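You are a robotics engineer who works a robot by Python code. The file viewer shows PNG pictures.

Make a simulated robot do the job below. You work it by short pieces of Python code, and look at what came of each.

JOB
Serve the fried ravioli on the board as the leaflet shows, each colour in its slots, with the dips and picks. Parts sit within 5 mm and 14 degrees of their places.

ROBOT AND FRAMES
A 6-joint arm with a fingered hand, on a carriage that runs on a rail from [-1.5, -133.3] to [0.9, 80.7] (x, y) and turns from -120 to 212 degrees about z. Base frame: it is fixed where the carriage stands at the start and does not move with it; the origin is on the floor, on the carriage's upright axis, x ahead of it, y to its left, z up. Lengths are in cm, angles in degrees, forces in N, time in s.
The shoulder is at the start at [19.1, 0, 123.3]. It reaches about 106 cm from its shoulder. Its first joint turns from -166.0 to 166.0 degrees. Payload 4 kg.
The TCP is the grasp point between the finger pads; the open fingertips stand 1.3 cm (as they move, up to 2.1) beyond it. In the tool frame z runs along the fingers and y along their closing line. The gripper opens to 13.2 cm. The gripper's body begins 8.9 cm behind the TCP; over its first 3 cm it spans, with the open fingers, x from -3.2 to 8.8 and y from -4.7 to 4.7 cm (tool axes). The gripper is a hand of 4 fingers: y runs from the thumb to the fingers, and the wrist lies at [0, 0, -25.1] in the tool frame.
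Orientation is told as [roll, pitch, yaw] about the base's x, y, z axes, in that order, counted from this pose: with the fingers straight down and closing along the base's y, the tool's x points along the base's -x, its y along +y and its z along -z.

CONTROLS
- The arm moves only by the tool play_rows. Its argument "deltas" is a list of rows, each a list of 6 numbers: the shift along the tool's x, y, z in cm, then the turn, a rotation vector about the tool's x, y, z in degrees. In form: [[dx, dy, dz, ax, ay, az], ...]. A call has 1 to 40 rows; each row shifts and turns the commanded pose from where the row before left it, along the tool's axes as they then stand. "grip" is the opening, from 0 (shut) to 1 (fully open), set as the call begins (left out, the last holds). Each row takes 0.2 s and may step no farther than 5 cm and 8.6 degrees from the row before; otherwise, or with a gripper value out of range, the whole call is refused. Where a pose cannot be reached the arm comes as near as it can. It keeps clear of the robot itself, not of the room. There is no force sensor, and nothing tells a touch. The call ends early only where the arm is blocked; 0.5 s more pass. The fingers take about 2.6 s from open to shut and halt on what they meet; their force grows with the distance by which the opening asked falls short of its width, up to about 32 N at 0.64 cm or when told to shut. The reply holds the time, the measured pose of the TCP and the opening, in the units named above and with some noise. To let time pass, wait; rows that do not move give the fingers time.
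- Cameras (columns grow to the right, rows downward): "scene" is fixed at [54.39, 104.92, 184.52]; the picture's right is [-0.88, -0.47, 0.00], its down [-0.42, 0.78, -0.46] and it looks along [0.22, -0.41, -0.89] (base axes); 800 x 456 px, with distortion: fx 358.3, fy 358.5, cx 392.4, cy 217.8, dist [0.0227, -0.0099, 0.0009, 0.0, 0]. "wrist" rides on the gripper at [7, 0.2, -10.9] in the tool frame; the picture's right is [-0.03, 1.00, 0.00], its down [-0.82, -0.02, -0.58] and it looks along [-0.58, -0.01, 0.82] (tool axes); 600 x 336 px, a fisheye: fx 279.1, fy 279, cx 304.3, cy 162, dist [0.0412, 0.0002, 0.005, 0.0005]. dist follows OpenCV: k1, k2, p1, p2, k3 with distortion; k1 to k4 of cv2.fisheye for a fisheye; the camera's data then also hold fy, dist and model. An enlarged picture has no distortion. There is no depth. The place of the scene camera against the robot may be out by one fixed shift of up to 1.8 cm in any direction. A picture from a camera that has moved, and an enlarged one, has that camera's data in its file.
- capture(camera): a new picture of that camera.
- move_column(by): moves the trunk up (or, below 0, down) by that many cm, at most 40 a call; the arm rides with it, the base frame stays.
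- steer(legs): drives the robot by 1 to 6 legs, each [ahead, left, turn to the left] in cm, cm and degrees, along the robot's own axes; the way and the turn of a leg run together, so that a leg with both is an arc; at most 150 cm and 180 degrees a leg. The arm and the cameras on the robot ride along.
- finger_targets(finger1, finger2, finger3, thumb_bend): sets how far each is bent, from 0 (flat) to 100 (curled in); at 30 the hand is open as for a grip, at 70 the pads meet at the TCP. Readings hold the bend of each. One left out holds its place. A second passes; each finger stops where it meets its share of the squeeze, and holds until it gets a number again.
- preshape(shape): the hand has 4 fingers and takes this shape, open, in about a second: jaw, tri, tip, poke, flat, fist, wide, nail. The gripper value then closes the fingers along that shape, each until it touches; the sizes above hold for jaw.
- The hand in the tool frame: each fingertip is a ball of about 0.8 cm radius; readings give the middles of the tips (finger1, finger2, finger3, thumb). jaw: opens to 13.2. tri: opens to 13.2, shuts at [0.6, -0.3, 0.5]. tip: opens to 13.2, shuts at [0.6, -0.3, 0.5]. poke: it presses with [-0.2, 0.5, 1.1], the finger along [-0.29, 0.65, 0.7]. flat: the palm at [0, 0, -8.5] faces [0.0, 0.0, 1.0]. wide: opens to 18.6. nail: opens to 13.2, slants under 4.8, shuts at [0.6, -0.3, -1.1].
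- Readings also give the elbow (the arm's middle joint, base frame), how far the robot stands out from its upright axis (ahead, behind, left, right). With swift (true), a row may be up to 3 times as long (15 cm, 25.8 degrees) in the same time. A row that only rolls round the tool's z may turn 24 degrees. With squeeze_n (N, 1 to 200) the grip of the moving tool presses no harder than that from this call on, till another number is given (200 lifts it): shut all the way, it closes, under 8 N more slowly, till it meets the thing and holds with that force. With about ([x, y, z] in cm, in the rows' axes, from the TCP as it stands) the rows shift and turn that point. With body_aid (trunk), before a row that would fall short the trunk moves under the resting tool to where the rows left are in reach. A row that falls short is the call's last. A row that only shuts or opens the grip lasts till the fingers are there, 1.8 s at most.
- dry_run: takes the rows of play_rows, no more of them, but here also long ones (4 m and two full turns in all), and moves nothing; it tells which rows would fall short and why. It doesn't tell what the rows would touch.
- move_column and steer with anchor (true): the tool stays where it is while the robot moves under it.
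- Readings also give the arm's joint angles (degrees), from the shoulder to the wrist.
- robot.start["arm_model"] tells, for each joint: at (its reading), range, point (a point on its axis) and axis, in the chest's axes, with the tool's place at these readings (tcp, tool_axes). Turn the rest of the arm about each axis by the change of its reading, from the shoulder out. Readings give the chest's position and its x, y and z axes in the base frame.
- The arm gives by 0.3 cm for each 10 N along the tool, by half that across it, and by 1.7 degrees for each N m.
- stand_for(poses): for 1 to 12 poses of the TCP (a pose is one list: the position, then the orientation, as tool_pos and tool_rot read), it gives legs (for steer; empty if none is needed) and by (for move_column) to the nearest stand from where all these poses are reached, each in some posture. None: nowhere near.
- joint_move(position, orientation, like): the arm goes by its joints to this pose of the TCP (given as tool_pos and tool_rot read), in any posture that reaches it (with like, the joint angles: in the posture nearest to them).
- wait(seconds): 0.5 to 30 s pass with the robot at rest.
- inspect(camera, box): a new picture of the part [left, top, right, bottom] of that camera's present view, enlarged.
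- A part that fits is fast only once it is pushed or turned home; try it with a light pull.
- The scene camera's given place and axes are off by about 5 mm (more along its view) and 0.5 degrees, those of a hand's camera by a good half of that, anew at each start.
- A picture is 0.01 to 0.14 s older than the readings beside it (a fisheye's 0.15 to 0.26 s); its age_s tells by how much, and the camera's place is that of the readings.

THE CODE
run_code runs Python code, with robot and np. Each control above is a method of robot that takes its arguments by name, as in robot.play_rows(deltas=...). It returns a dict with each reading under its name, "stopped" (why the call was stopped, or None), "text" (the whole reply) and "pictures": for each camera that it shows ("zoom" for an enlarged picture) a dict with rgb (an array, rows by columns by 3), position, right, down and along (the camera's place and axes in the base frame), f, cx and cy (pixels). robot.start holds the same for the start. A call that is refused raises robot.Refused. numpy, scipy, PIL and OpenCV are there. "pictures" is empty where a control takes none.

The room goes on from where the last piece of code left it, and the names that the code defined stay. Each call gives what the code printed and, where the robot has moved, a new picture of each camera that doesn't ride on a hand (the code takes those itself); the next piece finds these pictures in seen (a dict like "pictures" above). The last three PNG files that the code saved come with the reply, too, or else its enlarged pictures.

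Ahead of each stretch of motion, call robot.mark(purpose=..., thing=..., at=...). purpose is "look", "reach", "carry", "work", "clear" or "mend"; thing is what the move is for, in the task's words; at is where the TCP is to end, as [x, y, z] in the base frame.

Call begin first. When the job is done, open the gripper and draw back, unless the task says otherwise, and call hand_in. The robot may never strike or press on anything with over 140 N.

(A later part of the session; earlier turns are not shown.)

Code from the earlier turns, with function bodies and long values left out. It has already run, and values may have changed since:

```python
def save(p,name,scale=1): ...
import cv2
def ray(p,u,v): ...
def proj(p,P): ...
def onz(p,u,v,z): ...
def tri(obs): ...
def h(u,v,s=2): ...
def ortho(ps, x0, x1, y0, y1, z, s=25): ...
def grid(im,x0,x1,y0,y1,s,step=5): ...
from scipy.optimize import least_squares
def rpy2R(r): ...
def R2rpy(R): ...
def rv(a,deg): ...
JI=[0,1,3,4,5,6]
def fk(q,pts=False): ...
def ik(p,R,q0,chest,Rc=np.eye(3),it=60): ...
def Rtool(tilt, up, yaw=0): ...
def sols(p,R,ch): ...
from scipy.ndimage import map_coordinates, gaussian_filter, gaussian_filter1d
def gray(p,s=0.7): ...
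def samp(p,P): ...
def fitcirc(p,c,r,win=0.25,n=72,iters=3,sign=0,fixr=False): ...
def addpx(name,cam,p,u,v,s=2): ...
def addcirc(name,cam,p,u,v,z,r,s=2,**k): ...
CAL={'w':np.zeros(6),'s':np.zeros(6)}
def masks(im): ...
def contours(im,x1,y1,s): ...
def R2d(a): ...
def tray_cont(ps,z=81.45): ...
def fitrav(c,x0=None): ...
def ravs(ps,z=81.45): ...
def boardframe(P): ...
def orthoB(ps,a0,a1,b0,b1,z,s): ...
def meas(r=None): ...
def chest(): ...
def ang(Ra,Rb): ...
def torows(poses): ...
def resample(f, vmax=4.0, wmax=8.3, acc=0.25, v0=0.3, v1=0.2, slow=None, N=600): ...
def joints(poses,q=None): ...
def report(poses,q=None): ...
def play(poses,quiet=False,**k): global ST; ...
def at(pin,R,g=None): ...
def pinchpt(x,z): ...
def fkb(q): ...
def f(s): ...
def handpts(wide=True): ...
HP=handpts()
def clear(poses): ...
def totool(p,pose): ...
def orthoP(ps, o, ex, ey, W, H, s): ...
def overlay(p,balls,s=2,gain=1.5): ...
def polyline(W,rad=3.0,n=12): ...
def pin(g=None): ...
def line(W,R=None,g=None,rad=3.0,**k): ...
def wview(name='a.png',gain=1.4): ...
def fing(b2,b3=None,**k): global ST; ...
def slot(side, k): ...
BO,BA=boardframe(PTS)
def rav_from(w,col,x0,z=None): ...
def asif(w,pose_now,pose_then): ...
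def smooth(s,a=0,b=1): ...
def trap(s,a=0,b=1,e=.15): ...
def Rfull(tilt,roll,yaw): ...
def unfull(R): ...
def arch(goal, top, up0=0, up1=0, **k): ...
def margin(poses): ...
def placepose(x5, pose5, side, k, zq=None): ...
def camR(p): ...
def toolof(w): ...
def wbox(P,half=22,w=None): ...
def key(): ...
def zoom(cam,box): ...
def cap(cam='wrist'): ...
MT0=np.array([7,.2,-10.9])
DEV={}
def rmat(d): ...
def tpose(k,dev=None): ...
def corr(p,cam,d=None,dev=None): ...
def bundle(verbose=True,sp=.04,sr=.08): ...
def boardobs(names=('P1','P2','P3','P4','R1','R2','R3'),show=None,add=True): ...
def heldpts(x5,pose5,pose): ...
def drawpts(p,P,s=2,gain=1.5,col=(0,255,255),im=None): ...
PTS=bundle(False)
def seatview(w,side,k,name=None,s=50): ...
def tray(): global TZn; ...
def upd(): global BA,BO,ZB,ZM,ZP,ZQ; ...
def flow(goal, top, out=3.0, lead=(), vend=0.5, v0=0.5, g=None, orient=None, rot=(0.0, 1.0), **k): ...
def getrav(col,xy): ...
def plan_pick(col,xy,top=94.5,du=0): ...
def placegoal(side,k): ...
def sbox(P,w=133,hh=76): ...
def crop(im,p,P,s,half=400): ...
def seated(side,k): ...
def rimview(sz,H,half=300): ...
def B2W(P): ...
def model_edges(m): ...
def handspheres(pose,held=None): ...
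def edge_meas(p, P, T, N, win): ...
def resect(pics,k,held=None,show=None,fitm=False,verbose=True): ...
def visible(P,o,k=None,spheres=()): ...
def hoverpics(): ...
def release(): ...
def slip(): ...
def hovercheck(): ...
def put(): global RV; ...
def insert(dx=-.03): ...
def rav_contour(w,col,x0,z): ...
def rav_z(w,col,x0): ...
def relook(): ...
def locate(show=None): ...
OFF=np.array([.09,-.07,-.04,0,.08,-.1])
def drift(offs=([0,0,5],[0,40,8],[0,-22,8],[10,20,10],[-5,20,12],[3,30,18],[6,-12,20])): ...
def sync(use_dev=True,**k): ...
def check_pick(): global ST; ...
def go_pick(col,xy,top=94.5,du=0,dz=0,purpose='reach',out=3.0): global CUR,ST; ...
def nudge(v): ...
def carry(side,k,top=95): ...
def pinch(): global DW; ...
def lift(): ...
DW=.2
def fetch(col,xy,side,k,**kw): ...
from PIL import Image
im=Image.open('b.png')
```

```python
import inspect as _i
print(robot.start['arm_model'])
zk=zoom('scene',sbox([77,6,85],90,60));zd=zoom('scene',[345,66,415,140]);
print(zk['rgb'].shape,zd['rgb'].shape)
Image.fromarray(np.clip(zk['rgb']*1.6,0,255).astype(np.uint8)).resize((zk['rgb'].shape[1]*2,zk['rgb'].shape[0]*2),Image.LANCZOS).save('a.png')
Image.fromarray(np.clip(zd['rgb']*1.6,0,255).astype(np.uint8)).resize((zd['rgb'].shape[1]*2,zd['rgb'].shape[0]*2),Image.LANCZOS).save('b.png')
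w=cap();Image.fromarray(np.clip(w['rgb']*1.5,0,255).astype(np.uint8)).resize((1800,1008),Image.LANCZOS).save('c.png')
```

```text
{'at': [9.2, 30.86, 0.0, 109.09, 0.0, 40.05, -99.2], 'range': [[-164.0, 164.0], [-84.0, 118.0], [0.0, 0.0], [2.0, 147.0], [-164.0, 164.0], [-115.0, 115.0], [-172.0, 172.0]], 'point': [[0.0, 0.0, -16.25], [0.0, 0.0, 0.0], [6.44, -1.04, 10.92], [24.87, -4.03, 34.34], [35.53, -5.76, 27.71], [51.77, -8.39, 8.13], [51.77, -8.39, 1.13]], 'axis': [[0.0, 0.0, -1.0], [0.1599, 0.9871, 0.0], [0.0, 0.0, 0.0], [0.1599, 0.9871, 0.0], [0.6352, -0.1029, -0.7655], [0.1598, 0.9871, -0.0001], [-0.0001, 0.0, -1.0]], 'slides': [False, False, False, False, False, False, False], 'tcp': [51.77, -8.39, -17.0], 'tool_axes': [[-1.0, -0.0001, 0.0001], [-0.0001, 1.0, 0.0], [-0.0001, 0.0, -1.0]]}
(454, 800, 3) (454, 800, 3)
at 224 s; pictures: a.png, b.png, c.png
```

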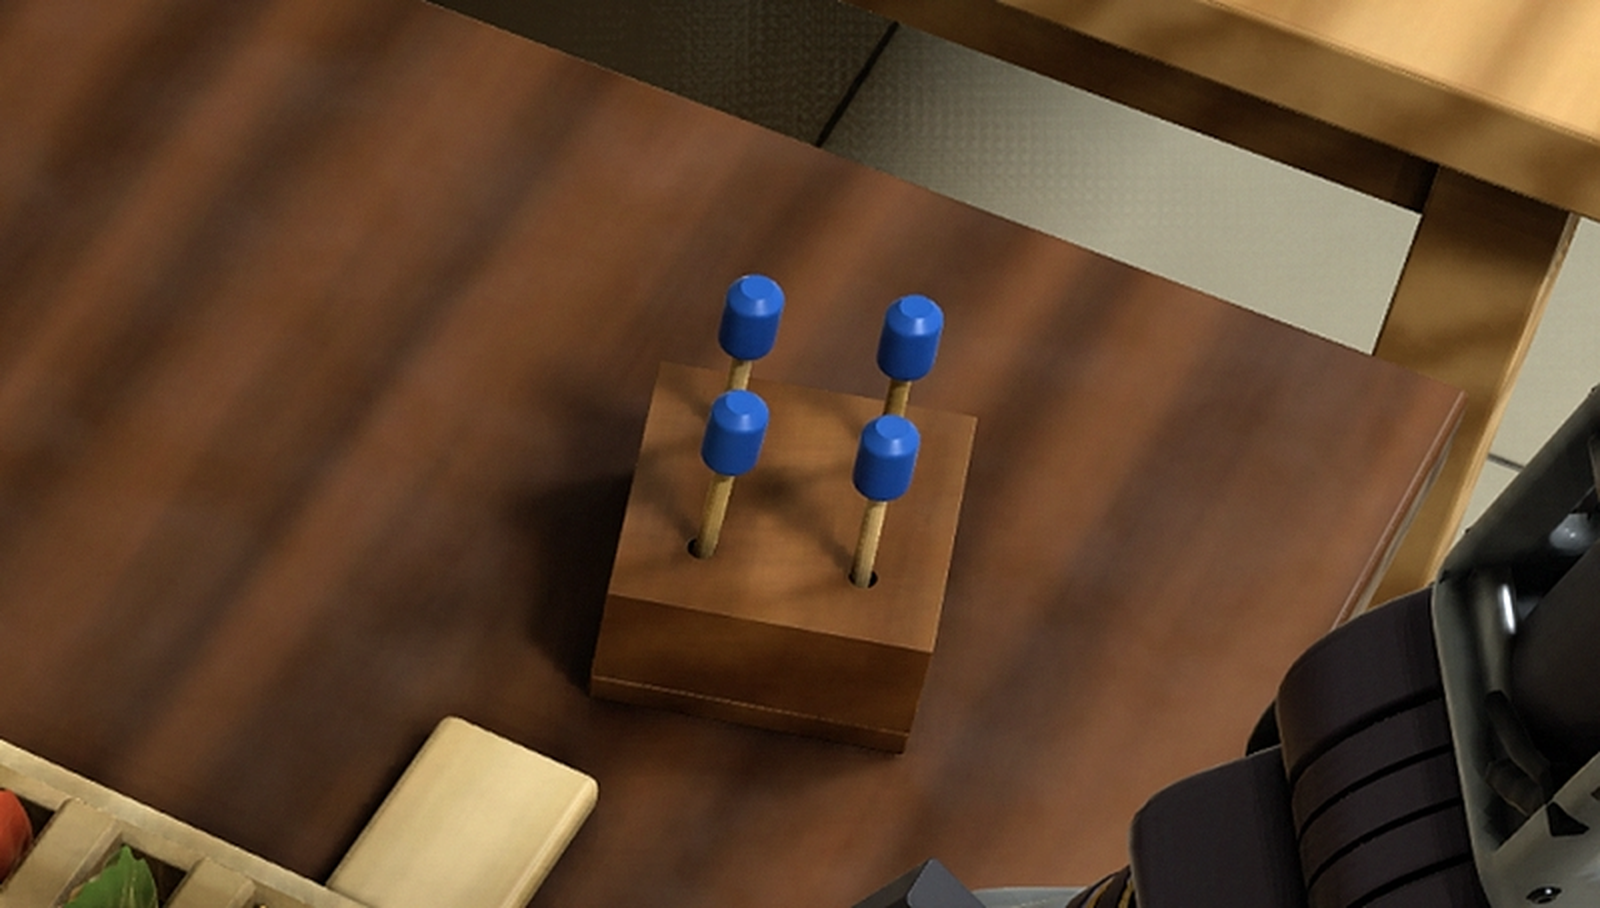

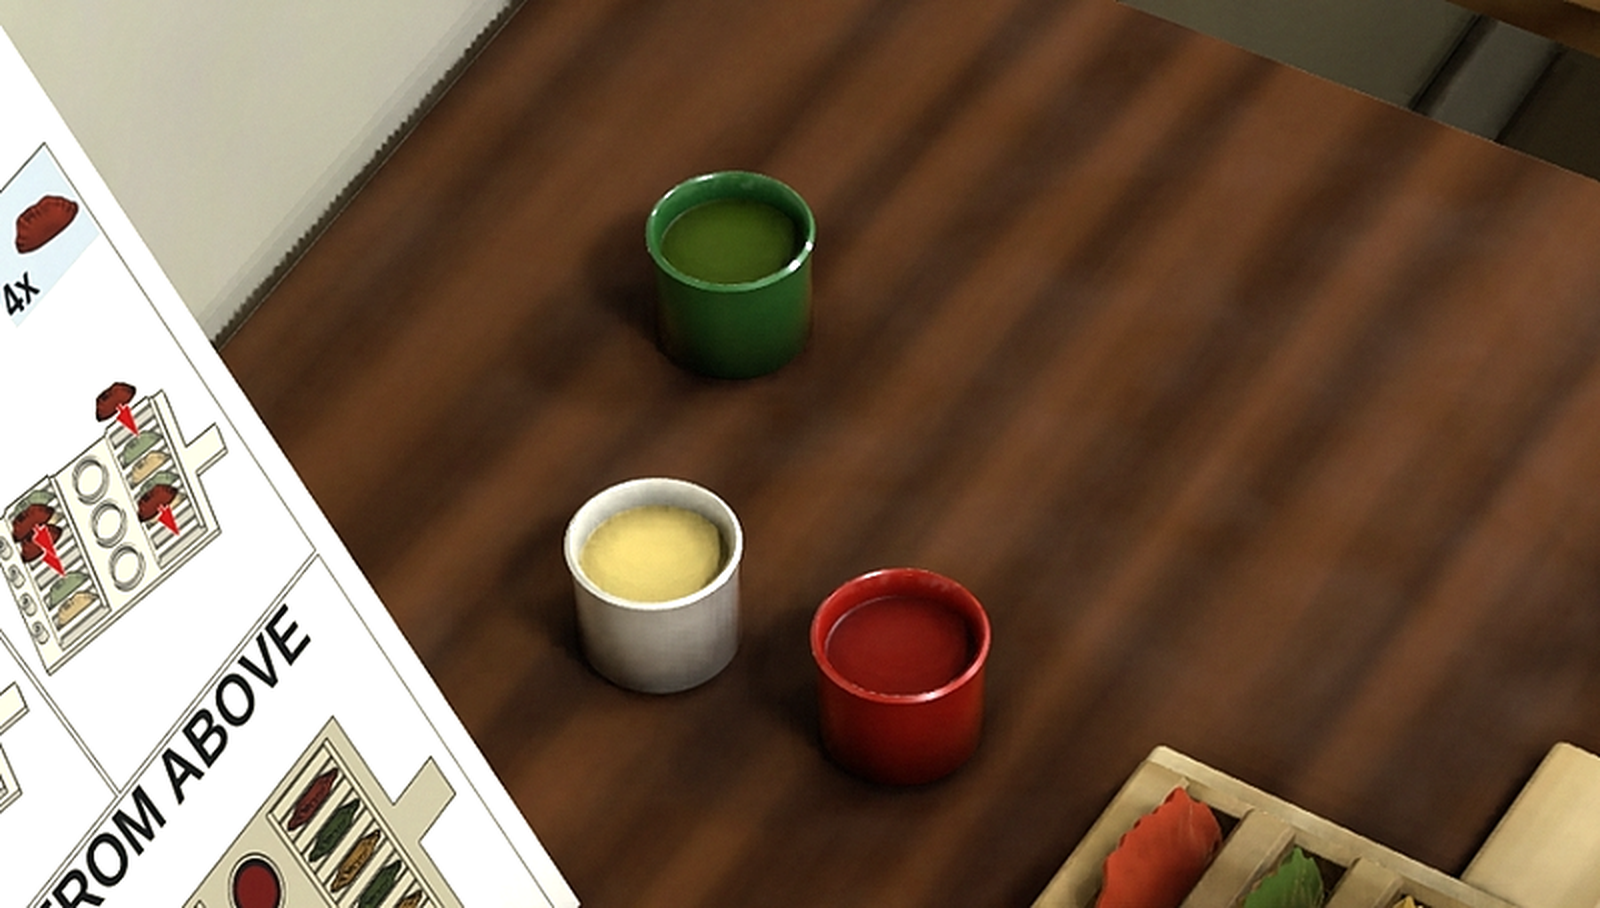

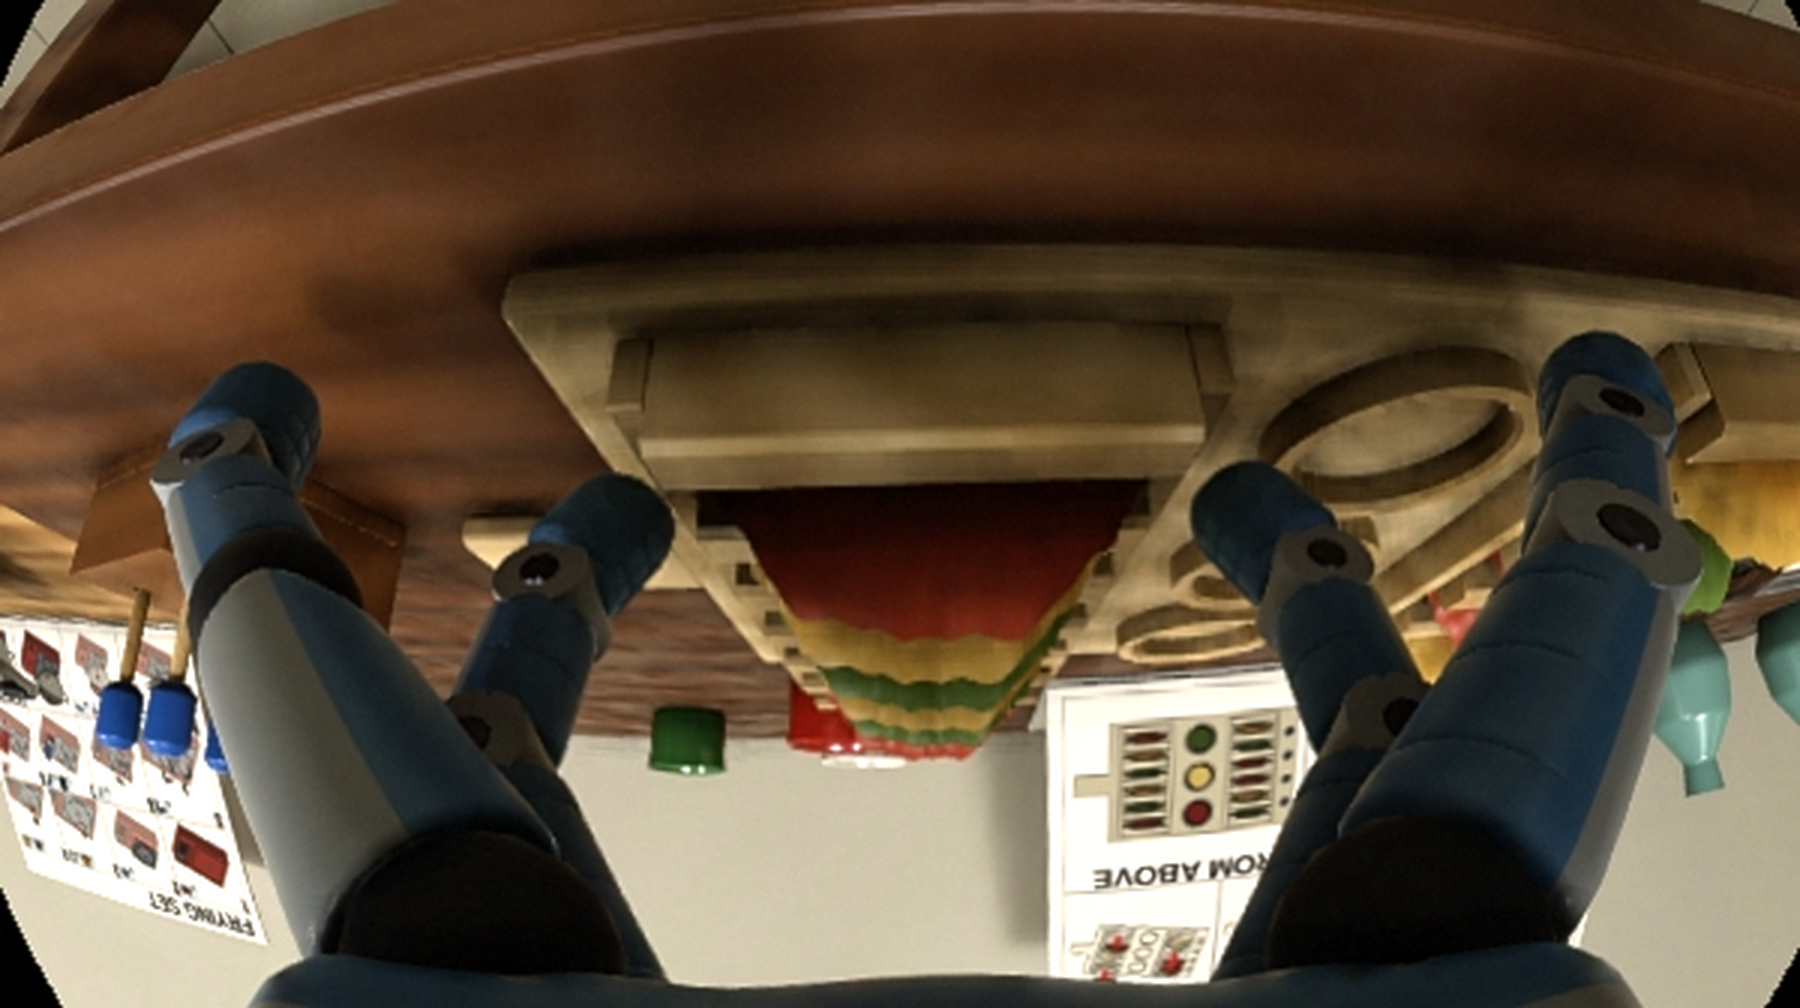

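```python
wk=zoom('wrist',[15,185,95,265]);print(wk['rgb'].shape,wk['f'])
Image.fromarray(np.clip(wk['rgb']*1.5,0,255).astype(np.uint8)).resize((wk['rgb'].shape[1]*3,wk['rgb'].shape[0]*3),Image.LANCZOS).save('a.png')
print(np.round(HP,1).tolist()); print(DEV[key()],CAL,OFF,MT0)
```

```text
(600, 600, 3) 830.5
[[1.8, 3.2, -8.5, 1.1], [-1.8, 3.2, -8.5, 1.0], [1.8, 5.1, -7.0, 1.1], [-1.8, 4.3, -6.7, 1.0], [1.8, 6.8, -5.6, 1.1], [-1.8, 5.1, -4.9, 1.0], [1.8, 8.2, -4.1, 1.1], [-1.8, 5.5, -3.1, 1.0], [1.8, 9.3, -2.7, 1.1], [-1.8, 5.5, -1.3, 1.0], [1.8, 10.2, -1.2, 1.1], [-1.8, 5.2, 0.6, 1.0], [-2.5, 3.7, -9.9, 1.0], [-2.5, 3.7, -13.0, 1.2], [2.5, 3.7, -9.9, 1.0], [2.5, 3.7, -13.0, 1.2], [7.6, 1.2, -10.6, 0.6], [9.0, 1.2, -12.2, 0.6], [-6.0, 2.0, -14.5, 0.6], [1.8, -3.2, -8.5, 1.1], [-1.8, -3.2, -8.5, 1.0], [1.8, -5.1, -7.0, 1.1], [-1.8, -4.3, -6.7, 1.0], [1.8, -6.8, -5.6, 1.1], [-1.8, -5.1, -4.9, 1.0], [1.8, -8.2, -4.1, 1.1], [-1.8, -5.5, -3.1, 1.0], [1.8, -9.3, -2.7, 1.1], [-1.8, -5.5, -1.3, 1.0], [1.8, -10.2, -1.2, 1.1], [-1.8, -5.2, 0.6, 1.0], [-2.5, -3.7, -9.9, 1.0], [-2.5, -3.7, -13.0, 1.2], [2.5, -3.7, -9.9, 1.0], [2.5, -3.7, -13.0, 1.2], [7.6, -1.2, -10.6, 0.6], [9.0, -1.2, -12.2, 0.6], [-6.0, -2.0, -14.5, 0.6], [0.0, 0.0, -17.0, 4.5], [0.0, 0.0, -25.0, 8.0]]
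[ 0.2   0.09 -0.15  0.17 -0.01  0.23] {'w': array([-0.25,  0.06,  0.22,  0.01, -0.13, -0.11]), 's': array([ 0.37,  0.42,  0.25,  0.37, -0.31, -0.29])} [ 0.09 -0.07 -0.04  0.    0.08 -0.1 ] [  7.    0.2 -10.9]
at 224 s; pictures: a.png
```

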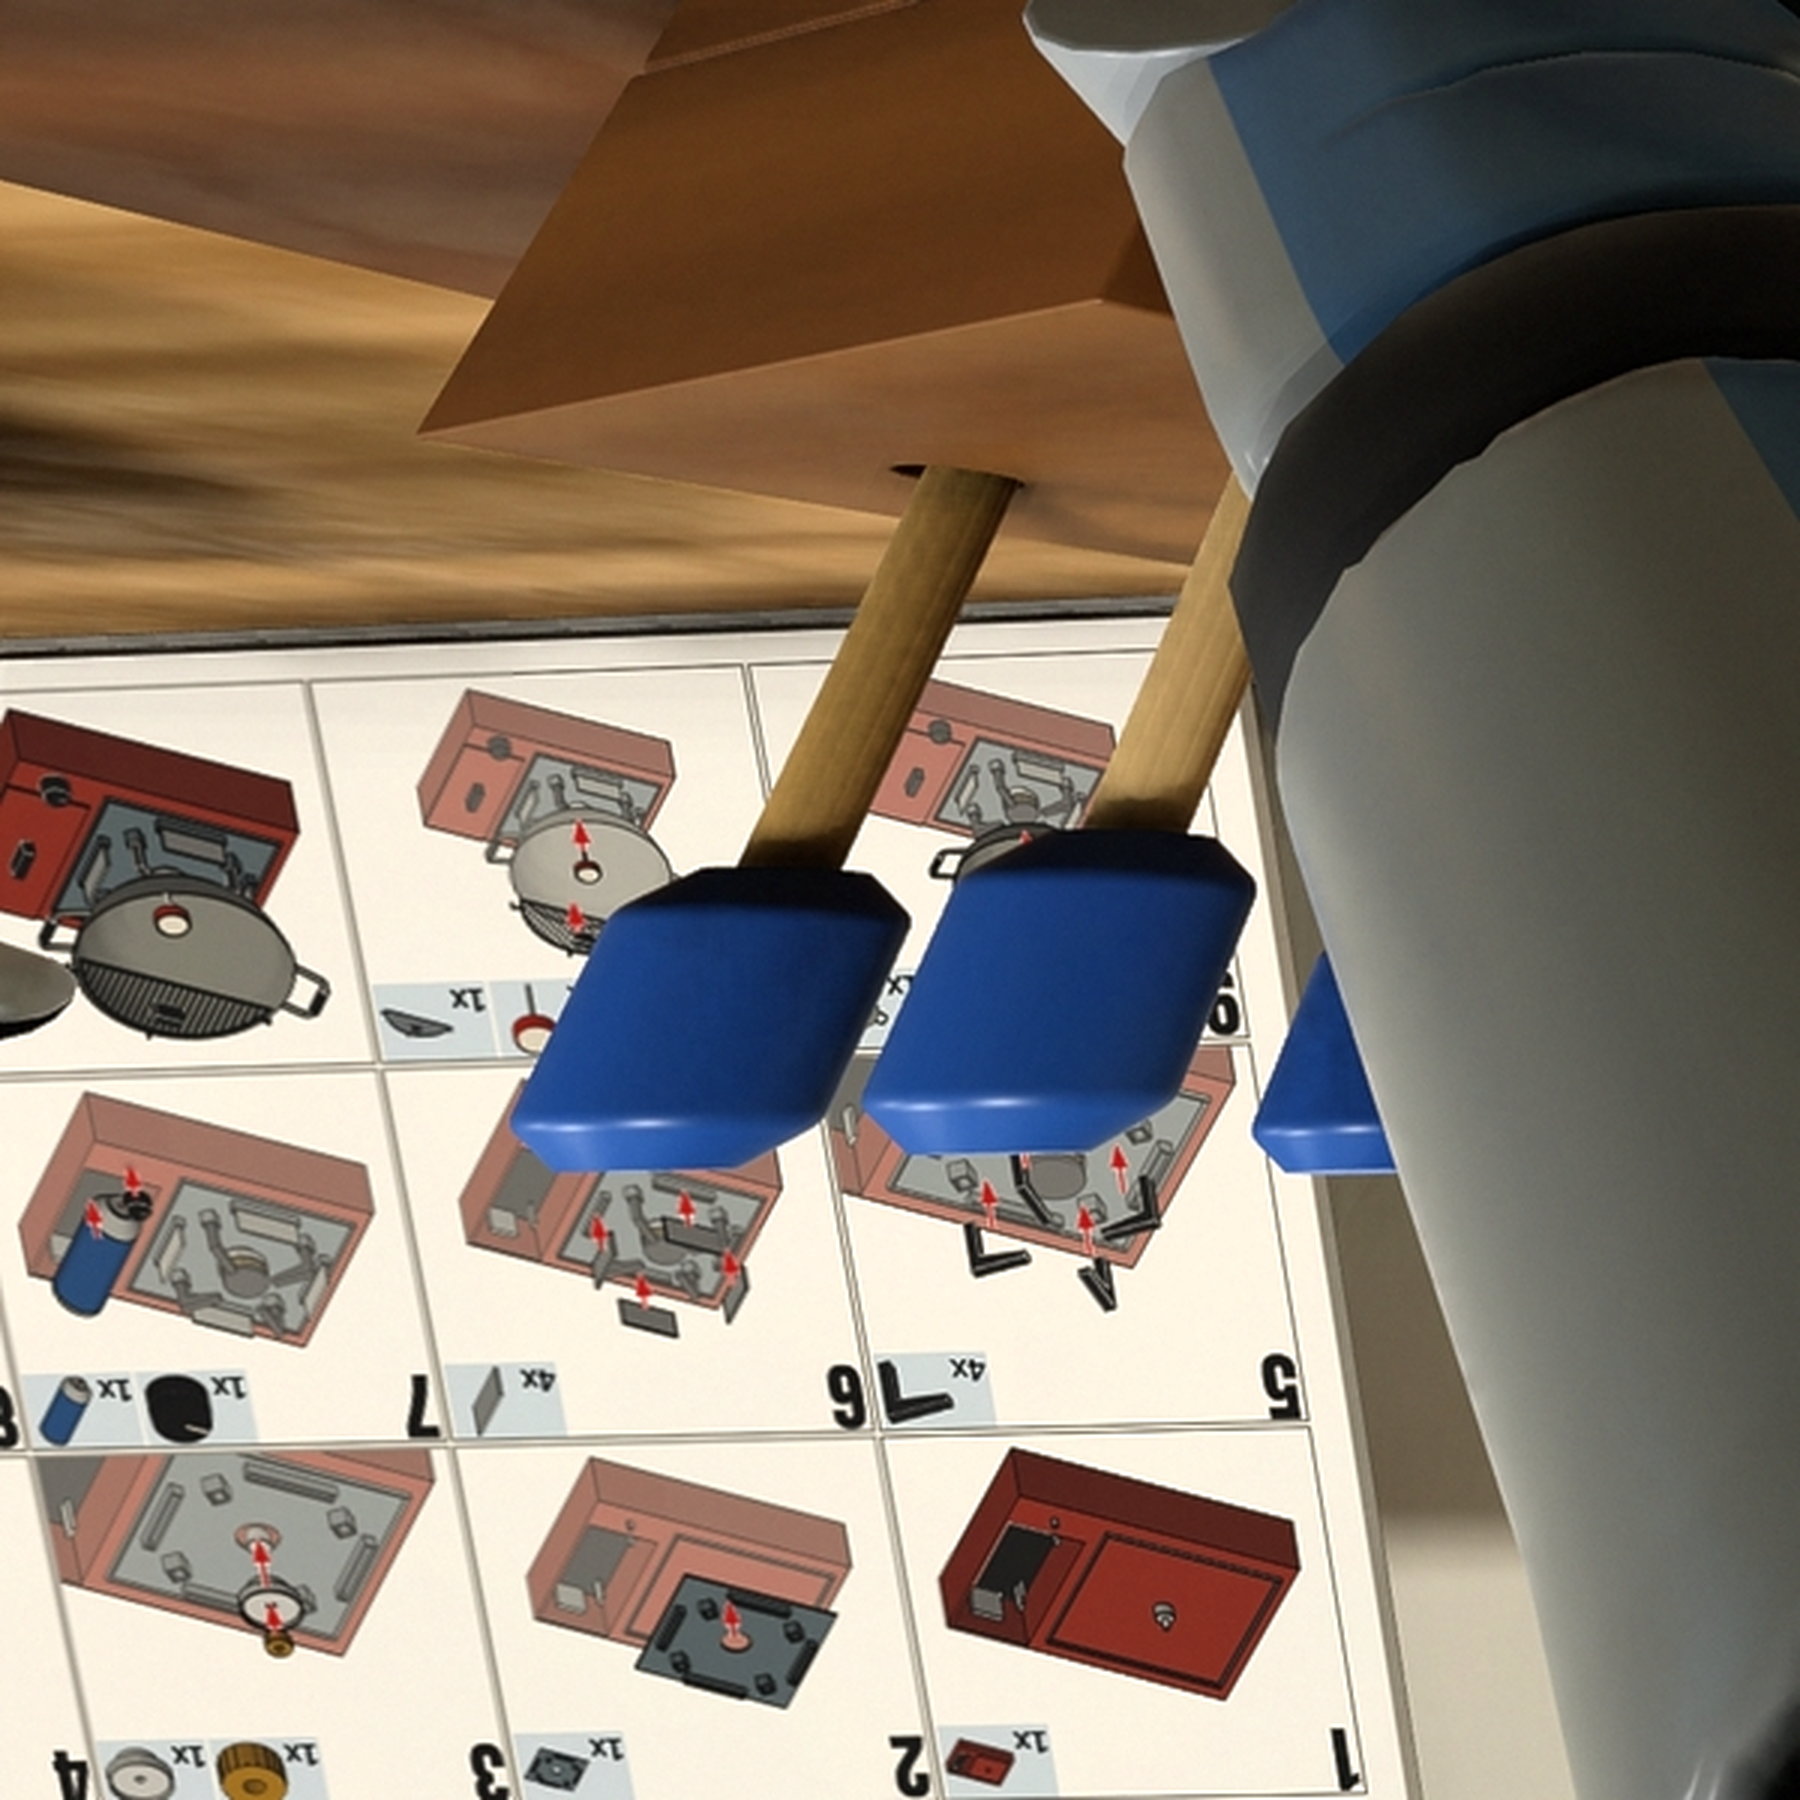

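```python
AN=np.linspace(0,2*np.pi,48,endpoint=False)
def axv(l): a=np.array([np.tan(np.radians(l[0])),np.tan(np.radians(l[1])),1.]);return a/np.linalg.norm(a)
def revpts(top,a,prof):
    e1=np.cross([0,1,0],a);e1/=np.linalg.norm(e1);e2=np.cross(a,e1);C=np.cos(AN)[:,None]*e1+np.sin(AN)[:,None]*e2
    return np.vstack([top-s*a+r*C for s,r in prof])
def hullsamp(uv,step=4.):
    H=cv2.convexHull(uv.astype(np.float32))[:,0].astype(float);H=np.vstack([H,H[:1]]);L=np.r_[0,np.cumsum(np.linalg.norm(np.diff(H,axis=0),axis=1))]
    s=np.arange(0,L[-1],step);f=lambda s:np.stack([np.interp(s%L[-1],L,H[:,0]),np.interp(s%L[-1],L,H[:,1])],1)
    Q=f(s);T=f(s+1)-f(s-1);T/=np.linalg.norm(T,axis=1,keepdims=True);N=np.stack([T[:,1],-T[:,0]],1);N*=np.sign(((Q-Q.mean(0))*N).sum(1))[:,None];return Q,N
def hulldist(uv,E):
    H=cv2.convexHull(uv.astype(np.float32),returnPoints=False)[:,0];H=uv[H];T=np.roll(H,-1,0)-H;l=np.linalg.norm(T,axis=1);ok=l>1e-3;H=H[ok];T=T[ok]/l[ok,None]
    N=np.stack([T[:,1],-T[:,0]],1);N*=np.sign(((H-H.mean(0))*N).sum(1))[:,None];return (E@N.T-(H*N).sum(1)).max(1)
def feat(p,kind):
    g=cv2.GaussianBlur(p['rgb'].astype(np.float32),(0,0),.8)
    if kind=='blue': return ((g[...,2]-g[...,0])/(g.sum(-1)+25))[...,None]*2
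    return np.log(g+12)
def edges(F,Q,N,win,pol=0,thr=.012):
    t=np.linspace(-win,win,41);T=np.stack([-N[:,1],N[:,0]],1);V=0
    for o in(-1.5,0,1.5):
        q=Q[:,None]+N[:,None]*t[None,:,None]+o*T[:,None];V=V+np.stack([map_coordinates(F[...,c],[q[...,1],q[...,0]],order=1,cval=np.nan) for c in range(F.shape[2])],-1)/3
    Gd=np.gradient(V,t,axis=1);Gd=np.linalg.norm(Gd,axis=-1) if pol==0 else pol*Gd.sum(-1);ok=~np.isnan(Gd).any(1);Gd=np.nan_to_num(Gd);k=Gd.argmax(1);i=np.arange(len(Q))
    ok&=(k>0)&(k<40)&(Gd[i,k]>thr);return (Q+N*t[k][:,None])[ok],np.clip(Gd[i,k][ok]/(4*thr),0,1),ok
PK=dict(r=.68,hl=2.0,ch=.3,rs=.25,L=8.)
def hprof(m): return [(0,m['r']-m['ch']),(m['ch'],m['r']),(m['hl']-m['ch'],m['r']),(m['hl'],m['r']-m['ch'])]
def pxcm(p,P): return p['f']/((P-p['position'])@p['along'])
def fitpick(cams,top,lean=(0,0),free=(),stick=(2.3,4.6),wins=(.3,.15,.08),prior=(.5,.5,.5,3,3),tip=None,verbose=True):
    m=dict(PK);x0=np.r_[top,lean];x=np.r_[x0,[m[k] for k in free]]
    for win in wins:
        m.update(zip(free,x[5:]));a=axv(x[3:5]);M=[]
        for ci,p in enumerate(cams):
            sc=pxcm(p,x[:3]);uvh=proj(p,revpts(x[:3],a,hprof(m)));Q,N=hullsamp(uvh,max(2.5,sc*.08));E,w,ok=edges(feat(p,'rgb'),Q,N,win*sc);M.append((p,'h',E,w,sc))
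            st=stick[ci] if isinstance(stick,list) else stick
            if st:
                uv=proj(p,revpts(x[:3],a,[(st[0],m['rs']),(st[1],m['rs'])]));Q,N=hullsamp(uv,max(2.5,sc*.08));d=np.diff(proj(p,np.array([x[:3]-st[0]*a,x[:3]-st[1]*a])),axis=0)[0];d/=np.linalg.norm(d)
                k=(abs(N@d)<.15)&(hulldist(uvh,Q)>.1*sc)
                if k.any(): E,w,ok=edges(feat(p,'rgb'),Q[k],N[k],min(win,.2)*sc);M.append((p,'s',E,w,sc))
        def f(x,det=False):
            mm={**m,**dict(zip(free,x[5:]))};a=axv(x[3:5]);R=[]
            for p,k,E,w,sc in M:
                if len(E)==0: continue
                uv=proj(p,revpts(x[:3],a,hprof(mm) if k=='h' else [(1,mm['rs']),(mm['L']+1,mm['rs'])]));R.append(hulldist(uv,E)/sc*(1 if det else w))
            return np.concatenate(R) if det else np.r_[np.concatenate(R)/.02,(x[:5]-x0)/prior]
        s=least_squares(f,x,loss='cauchy',diff_step=None,x_scale=np.r_[.1,.1,.1,1,1,[.1]*len(free)]);x=s.x
    m.update(zip(free,x[5:]));r=f(x,True)
    if verbose: print('pick',x[:3],'lean',x[3:5],{k:round(float(m[k]),3) for k in free},'n',len(r),'med %.3f'%np.median(abs(r)))
    return x[:5],m
def pickdraw(p,xs,s=2,gain=1.5,m=None,L=None,im=None):
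    m=m or PK
    if im is None: im=cv2.resize(np.clip(p['rgb']*gain,0,255).astype(np.uint8),None,fx=s,fy=s,interpolation=cv2.INTER_CUBIC)
    for x in xs:
        for prof,col in((hprof(m),(255,255,0)),([(m['hl'],m['rs']),(L or m['L'],m['rs'])],(0,255,255))):
            for q in (hullsamp(proj(p,revpts(x[:3],axv(x[3:5]),prof)),8/s)[0]+.5)*s-.5: cv2.circle(im,(int(round(q[0])),int(round(q[1]))),1,col,-1)
    return im
cs=corr(zk,'s');cw=corr(wk,'w')
print('KA',tri([(cs,*h(914,305)),(cw,*h(650,1160,3))]),'KB',tri([(cs,*h(889,426)),(cw,*h(1000,1143,3))]))
for n,uv in dict(KA=(914,305),KB=(889,426),KC=(755,285),KD=(740,401)).items(): print(n,onz(cs,*h(*uv),88.65))
xa,ma=fitpick([cs,cw],PTS['KA'],free=('r','hl','ch','rs'),stick=[None,(2.2,4.7)]);xb,mb=fitpick([cs,cw],PTS['KB'],free=('r','hl','ch','rs'),stick=[(2.5,4.6),(2.2,3.6)])
Image.fromarray(np.hstack([pickdraw(cw,[xa,xb],2,m=ma)[200:1000,200:1000],pickdraw(cs,[xa,xb],4,m=ma)[500:1300,1200:2000]])).save('a.png')
```

```text
KA (array([75.88,  3.82, 88.55]), [0.02, 0.02]) KB (array([74.87,  7.74, 88.55]), [0.01, 0.01])
KA [[75.84  3.9  88.65]]
KB [[74.85  7.83 88.65]]
KC [[79.46  5.11 88.65]]
KD [[78.27  8.77 88.65]]
pick [75.86  3.89 88.61] lean [ 1.83 -0.49] {'r': 0.69, 'hl': 1.981, 'ch': 0.298, 'rs': 0.239} n 190 med 0.005
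pick [74.86  7.65 88.57] lean [ 4.23 -6.01] {'r': 0.752, 'hl': 1.978, 'ch': 0.403, 'rs': 0.248} n 183 med 0.014
at 224 s; pictures: a.png
```

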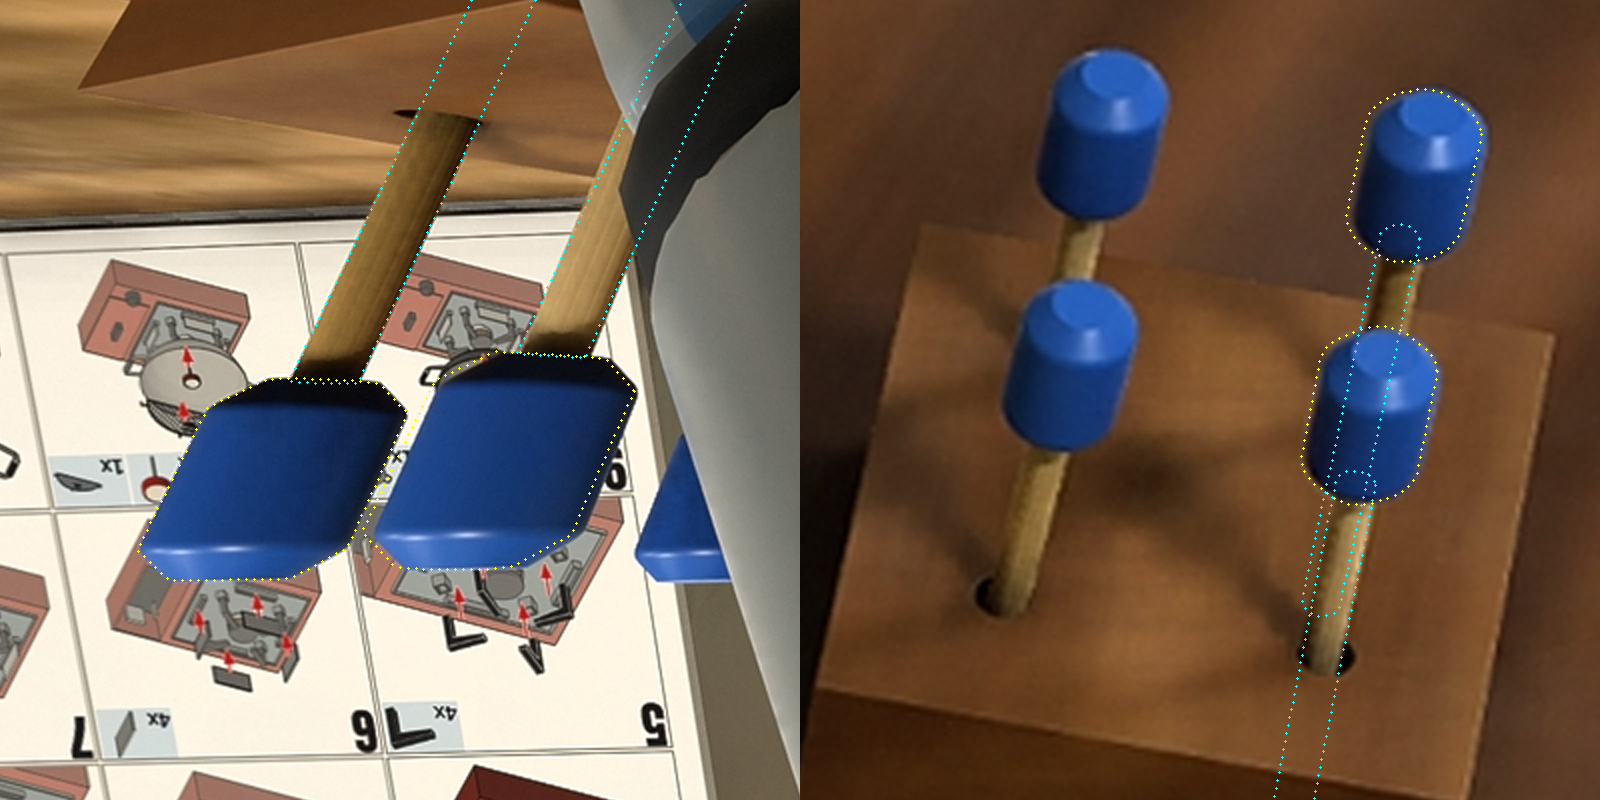

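```python
PK.update(r=.69,hl=2.0,ch=.3,rs=.245)
src=_i.getsource(fitpick).replace("tip=None,verbose=True","kind='blue',verbose=True").replace("E,w,ok=edges(feat(p,'rgb'),Q,N,win*sc);M.append((p,'h',E,w,sc))","E,w,ok=edges(feat(p,kind),Q,N,win*sc,pol=-1 if kind=='blue' else 0);M.append((p,'h',E,w,sc))")
exec(src)
KX={}
KX['KA']=fitpick([cs,cw],PTS['KA'],stick=[None,(2.2,4.7)])[0]
KX['KB']=fitpick([cs,cw],[74.87,7.75,88.6],stick=[(2.5,4.6),(2.2,3.6)])[0]
KX['KC']=fitpick([cs,cw],[79.46,5.05,88.6],stick=[(2.7,3.3),None],prior=(.5,.5,.02,3,3))[0]
KX['KD']=fitpick([cs],[78.27,8.82,88.6],stick=[(2.7,4.6)],prior=(.5,.5,.002,3,3))[0]
Image.fromarray(np.hstack([pickdraw(cw,KX.values(),2,L=4.9)[200:1000,200:1000],pickdraw(cs,KX.values(),4,L=4.9)[500:1300,1200:2000]])).save('a.png')
wd=zoom('wrist',[205,215,315,275]);Image.fromarray(np.clip(wd['rgb']*1.5,0,255).astype(np.uint8)).resize((1200,int(wd['rgb'].shape[0]*1200/wd['rgb'].shape[1])),Image.LANCZOS).save('b.png');print(wd['rgb'].shape)
cd=corr(zd,'s')
for n,uv in dict(G=(731,231),W=(654,543),R=(901,634)).items():
    c=onz(cd,*h(*uv),84.0)[0];print(n,c,fitcirc(cd,c,2.3,win=.15))
```

```text
pick [75.88  3.85 88.61] lean [ 1.75 -0.44] {} n 186 med 0.012
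pick [74.89  7.74 88.59] lean [ 4.29 -3.62] {} n 173 med 0.018
pick [79.39  5.09 88.53] lean [-1.99  8.36] {} n 72 med 0.010
pick [78.19  8.78 88.6 ] lean [-2.77  5.06] {} n 60 med 0.012
(600, 600, 3)
G [113.71  10.06  84.  ] (array([113.78,   9.95,  84.  ]), np.float64(2.489806928706108), np.float64(0.015367207003949331))
W [109.14  22.77  84.  ] (array([109.18,  22.67,  84.  ]), np.float64(2.4943080880325557), np.float64(0.015728925246594194))
R [100.75  22.42  84.  ] (array([100.77,  22.37,  84.  ]), np.float64(2.5008089396682913), np.float64(0.017290116753201554))
at 224 s; pictures: a.png, b.png
```

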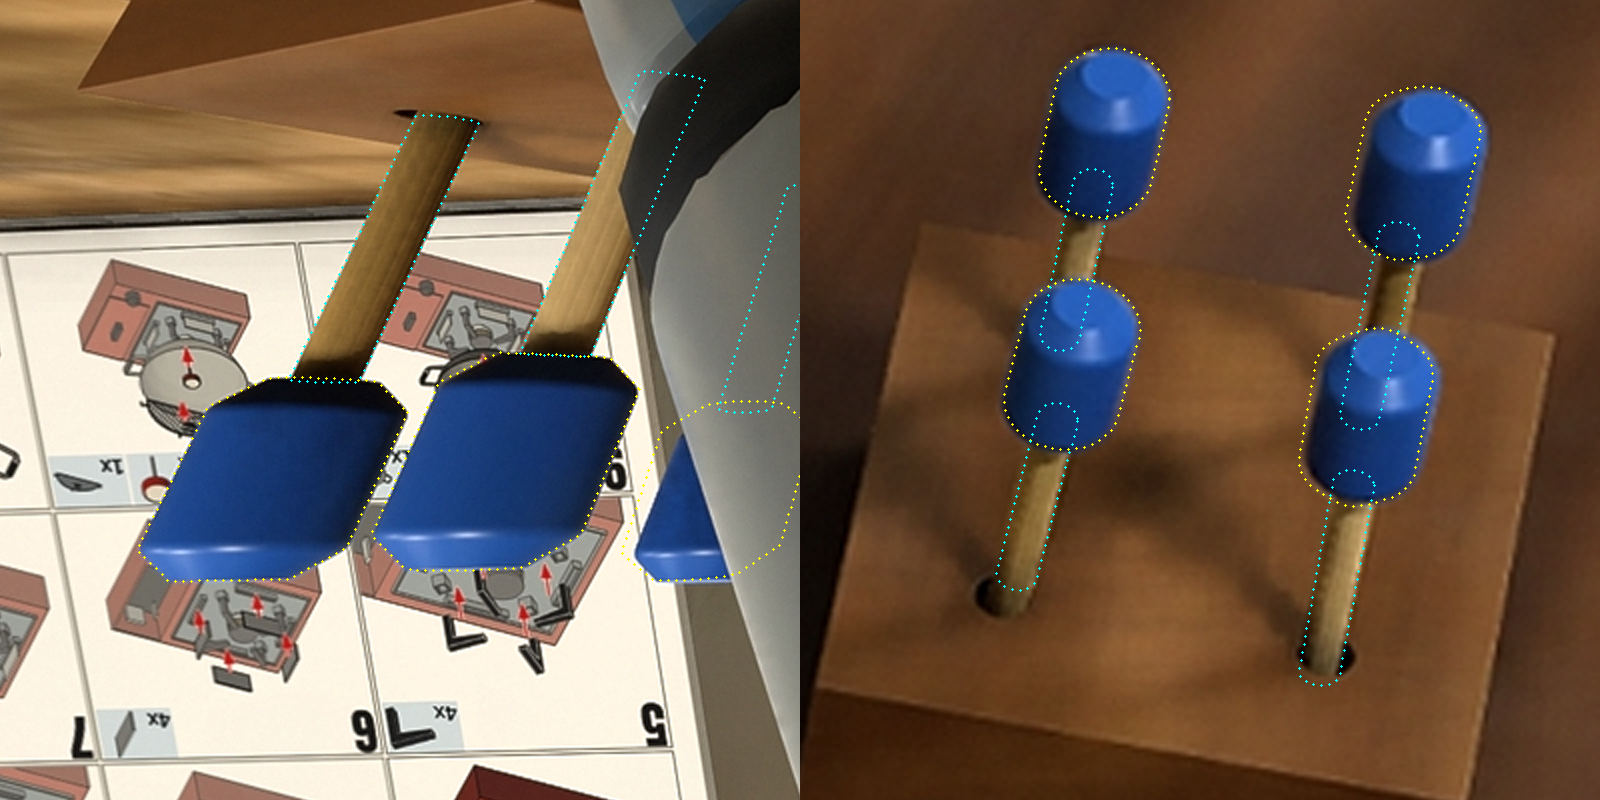

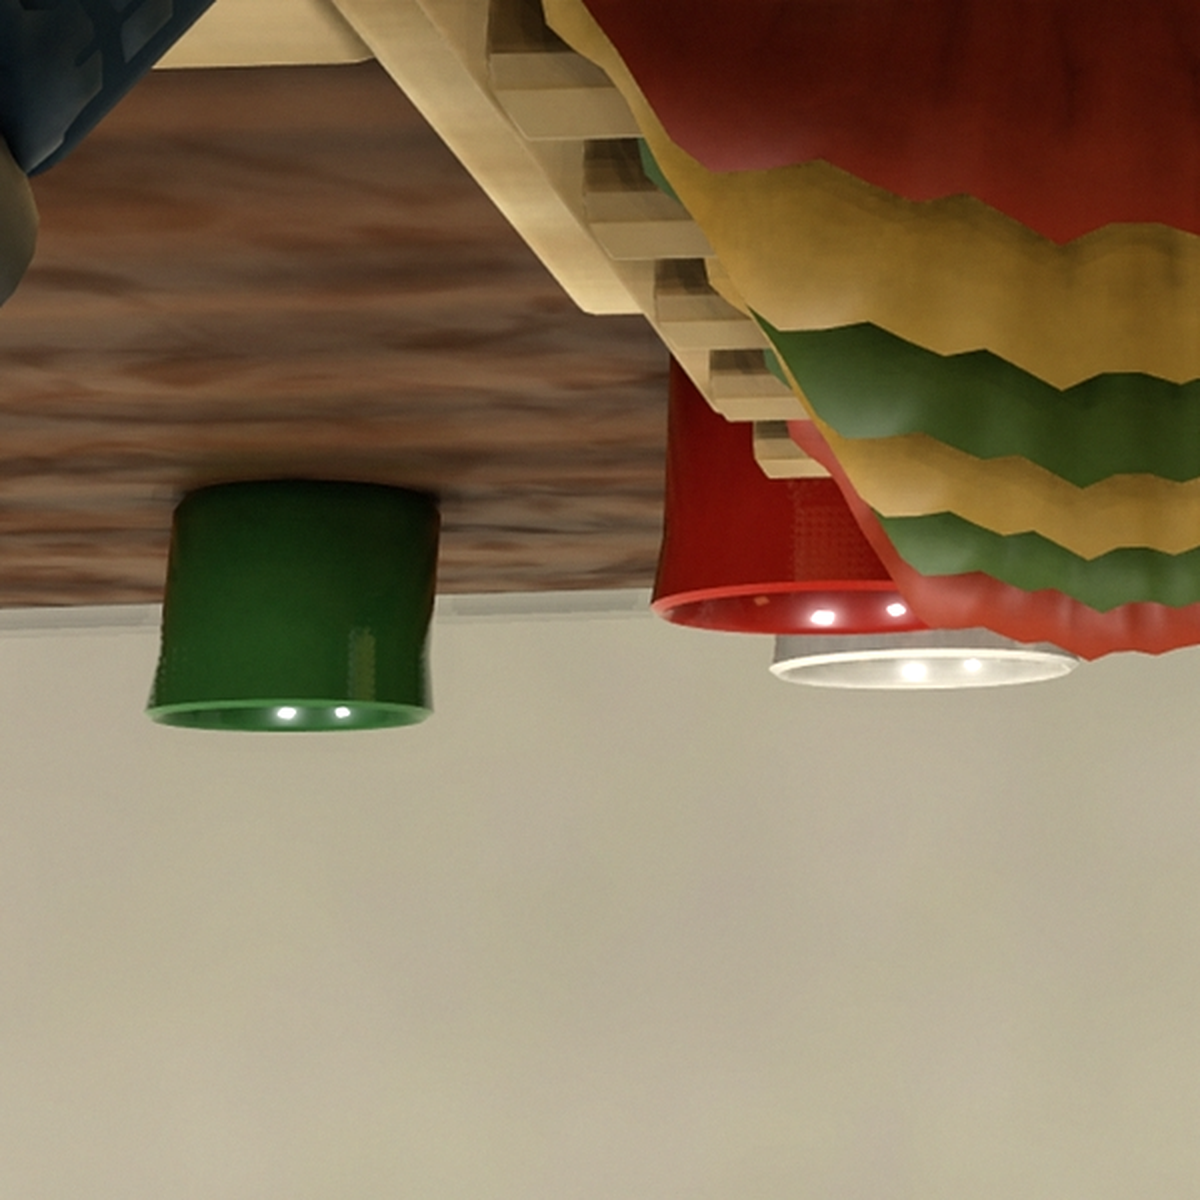

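```python
for n,uv in dict(KB=(863,578),KD=(701,549)).items(): print(n,'hole',onz(cs,*h(*uv),83.7))
print('block',onz(cs,*np.array([h(660,363),h(977,418),h(932,652),h(608,595)]).T,83.7))
KT=dict(KB=np.array([74.87,7.75,88.6]),KA=np.array([75.86,3.86,88.6]),KD=np.array([78.27,8.82,88.6]),KC=np.array([79.46,5.12,88.6]))
CUPS=dict(G=np.array([113.78,9.95,80.]),W=np.array([109.18,22.67,80.]),R=np.array([100.77,22.37,80.]))
STAND={k:v.copy() for k,v in KT.items()}   # picks that stand somewhere (top of head)
def handpts(lo=5.1,up=10.2):
    o=[]
    for s in(1,-1):
        for x,w in((-1.8,lo),(1.8,up)):
            t=(w-.8)/9.4;zt=.55-1.85*np.clip((w-6.5)/3.7,0,1)**1.5
            K=np.array([[3.2,-8.5],[3.9+3.1*t,-4.9-.7*t],[2.9+6.4*t,-1.3-1.4*t**3],[w,zt]]);u=np.linspace(0,3,13)
            for y,z,r in zip(np.interp(u,range(4),K[:,0]),np.interp(u,range(4),K[:,1]),np.interp(u,range(4),[1.1,1.1,1.,.82])): o.append([x,s*y,z,r])
    return np.vstack([o,HP[(HP[:,2]<-9)]])
def cyl(W,c,r,z1):
    dr=np.linalg.norm(W[:,:2]-c[:2],axis=1)-r;dz=W[:,2]-z1;return np.hypot(dr.clip(0),dz.clip(0))+np.minimum(np.maximum(dr,dz),0)
def boxd(B,z,ha,hb,z1):
    d=np.stack([abs(B[:,0])-ha,abs(B[:,1])-hb,z-z1],1);return np.linalg.norm(d.clip(0),axis=1)+np.minimum(d.max(1),0)
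def clear(poses,Hp,skip=(),who=False):
    o=[];nm=[]
    for p,R in poses:
        W=Hp[:,:3]@R.T+p;z=W[:,2];B=(W[:,:2]-BO)@R2d(BA);D={}
        D['table']=boxd(W[:,:2]-[96,53],z,32,62,80);D['wall']=127-W[:,0];D['board']=boxd(B-[0,1.5],z,12.6,18.6,81.4)
        for s in(1,-1):
            Bs=B-[0,10.45*s];D['ribs%d'%s]=boxd(Bs,z,11.6,4.9,83.6);D['rav%d'%s]=np.minimum(boxd(Bs,z,9.6,2.4,86.05),boxd(Bs,z,9.8,3.6,85.2))
        D['block']=boxd((W[:,:2]-[77.1,6.4])@R2d(17),z,4.1,4.1,83.7);D['tray']=boxd(W[:,:2]-[85,88],z,19,25,83)
        for k in('P1','P2','P3','P4'): D[k]=cyl(W,PTS[k],1,83.4)
        for k in('R1','R2','R3'): D[k]=cyl(W,PTS[k],3.2,82.35)
        for k,v in STAND.items(): D[k]=cyl(W,v,.7,v[2])
        for k,v in CUPS.items(): D[k]=cyl(W,v,2.5,v[2]+4)
        dn=(105+(z-80)*.375-W[:,0])*.936;D['leaflet']=np.hypot(dn.clip(0),(abs(W[:,1]-54)-22.5).clip(0))
        v={k:(d-Hp[:,3]).min() for k,d in D.items() if k not in skip};k=min(v,key=v.get);o.append(v[k]);nm.append(k)
    if who: print(' '.join('%s:%.1f'%(a,b) for a,b in zip(nm,o)))
    return np.array(o)
GP=np.array([-1.8,0,.52])
Rk=Rtool(60,1,-28)
path=flow(at(KT['KB']-[0,0,1],Rk,GP),98,out=3.0,lead=[[0,0,2.5]],vend=.45,g=GP,rot=(0,.92));Q=report(path);clear(path,handpts(),who=True);print(Q[::3,JI].round())
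q=Q[-1,:7]
for P in('P4','P1'):
    for yw in(-28,-10,0,15):
        g=at(PTS[P]+[0,0,7.8],Rtool(60,1,yw),GP);print(P,yw,joints([g],q)[0].round(1))
```

```text
KB hole [[74.55  7.77 83.7 ]]
KD hole [[78.42  8.78 83.7 ]]
block [[81.82  3.54 83.7 ]
 [74.1   1.5  83.7 ]
 [72.14  9.18 83.7 ]
 [79.82 11.24 83.7 ]]
31 rows; jmin [ 48.  51.  79. -88. -36. -48.] jmax [ 55.  72. 105. -43. -21. 115.] max step [0. 3. 3. 3. 1. 8.] err 0.0
ribs-1:0.3 rav-1:1.0 rav-1:3.0 rav-1:3.9 rav-1:4.5 rav-1:5.1 rav-1:5.7 rav-1:6.3 rav-1:6.8 rav-1:7.3 rav-1:7.7 rav-1:8.1 rav-1:8.0 rav-1:7.6 rav-1:7.1 rav-1:6.8 rav-1:6.7 rav-1:6.9 rav-1:7.4 rav-1:8.1 rav-1:8.8 KD:9.1 KD:8.4 KD:7.6 KD:6.9 KA:6.0 KA:3.7 KA:2.3 KA:1.9 KA:1.9 KA:1.9
[[ 48.  61. 100. -83. -21. -48.]
 [ 48.  55. 103. -85. -22. -33.]
 [ 49.  52. 105. -77. -23. -16.]
 [ 49.  51. 105. -72. -25.   4.]
 [ 50.  51. 102. -70. -26.  27.]
 [ 51.  51.  99. -67. -27.  48.]
 [ 53.  54.  95. -63. -28.  69.]
 [ 54.  57.  90. -57. -30.  88.]
 [ 55.  61.  87. -49. -32. 105.]
 [ 55.  69.  81. -44. -35. 114.]
 [ 55.  72.  79. -43. -36. 113.]]
P4 -28 [  4.7  59.8   0.  106.9  27.6 -47.9  82.9   0. ]
P4 -10 [ 12.1  59.2   0.  109.1  -2.3 -48.3  90.5   0. ]
P4 0 [ 16.3  59.5   0.  108.  -18.9 -48.1  94.6   0. ]
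P4 15 [ 21.8  60.6   0.  103.5 -44.3 -47.8 102.8   0. ]
P1 -28 [  5.5  56.5   0.  131.6  21.1 -67.5  93.4   0. ]
P1 -10 [ 16.1  56.6   0.  133.   -5.5 -69.6  88.9   0. ]
P1 0 [ 21.8  56.5   0.  131.7 -20.3 -67.7  86.7   0. ]
P1 15 [ 29.   56.6   0.  127.1 -42.5 -62.7  87.2   0. ]
at 224 s; pictures: none, as the robot has not moved
```

```python
sync()
path=flow(at(KT['KB']-[0,0,1],Rk,GP),95.5,out=3.0,lead=[[0,0,2.5]],vend=.45,g=GP,rot=(0,.92));Q=report(path);m=clear(path,handpts(),who=True);assert m[2:].min()>1.5
robot.mark(purpose='reach',thing='pick',at=list(np.round(path[-1][0],1)))
play(path);ST=robot.wait(seconds=.5)
def pbox(P,half=50):
    u,v=proj(corr(cap(),'w'),P)[0];return [int(max(0,u-half)),int(max(0,v-half)),int(min(600,u+half)),int(min(336,v+half))]
w=cap();Image.fromarray(np.clip(w['rgb']*1.4,0,255).astype(np.uint8)).resize((1500,840),Image.LANCZOS).save('a.png')
wz=zoom('wrist',pbox(KT['KB']-[0,0,1],75));sz=zoom('scene',sbox([77,6,86]))
Image.fromarray(np.hstack([pickdraw(corr(wz,'w'),[np.r_[v,0,0] for v in KT.values()],1.5,L=4.9),np.clip(cv2.resize(sz['rgb'],None,fx=3,fy=3,interpolation=cv2.INTER_CUBIC)[230:1130,750:1650]*1.5,0,255).astype(np.uint8)])).save('b.png')
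```

```text
sync [ 0.04 -0.   -0.04  0.07  0.01  0.12] [ 0.2   0.09 -0.15  0.17 -0.01  0.23] -> [ 0.1   0.03 -0.09  0.11 -0.    0.16]
31 rows; jmin [ 48.  53.  79. -87. -36. -48.] jmax [ 55.  72. 104. -43. -21. 114.] max step [0. 3. 2. 3. 1. 7.] err 0.0
ribs-1:0.2 rav-1:0.9 rav-1:2.5 rav-1:3.1 rav-1:3.6 rav-1:4.0 rav-1:4.4 rav-1:4.8 rav-1:5.2 rav-1:5.6 rav-1:5.9 rav-1:6.2 ribs-1:6.3 ribs-1:6.0 rav-1:5.5 rav-1:4.9 rav-1:4.5 rav-1:4.5 rav-1:5.0 rav-1:5.7 rav-1:6.6 rav-1:7.5 KD:7.4 KD:6.7 KD:6.0 KA:5.2 KA:3.6 KA:2.3 KA:1.9 KA:1.9 KA:1.9
t 230.4 pos [75.16  7.49 89.45] err [-0.11 -0.05  0.03] rot err [-0.18  0.09 -0.15] bend [2.0, 44.0, 44.0, 0.0] J [55.3, 71.6, 0.0, 79.1, -42.3, -35.5, 112.1]
at 231 s; pictures: scene, a.png, b.png
```

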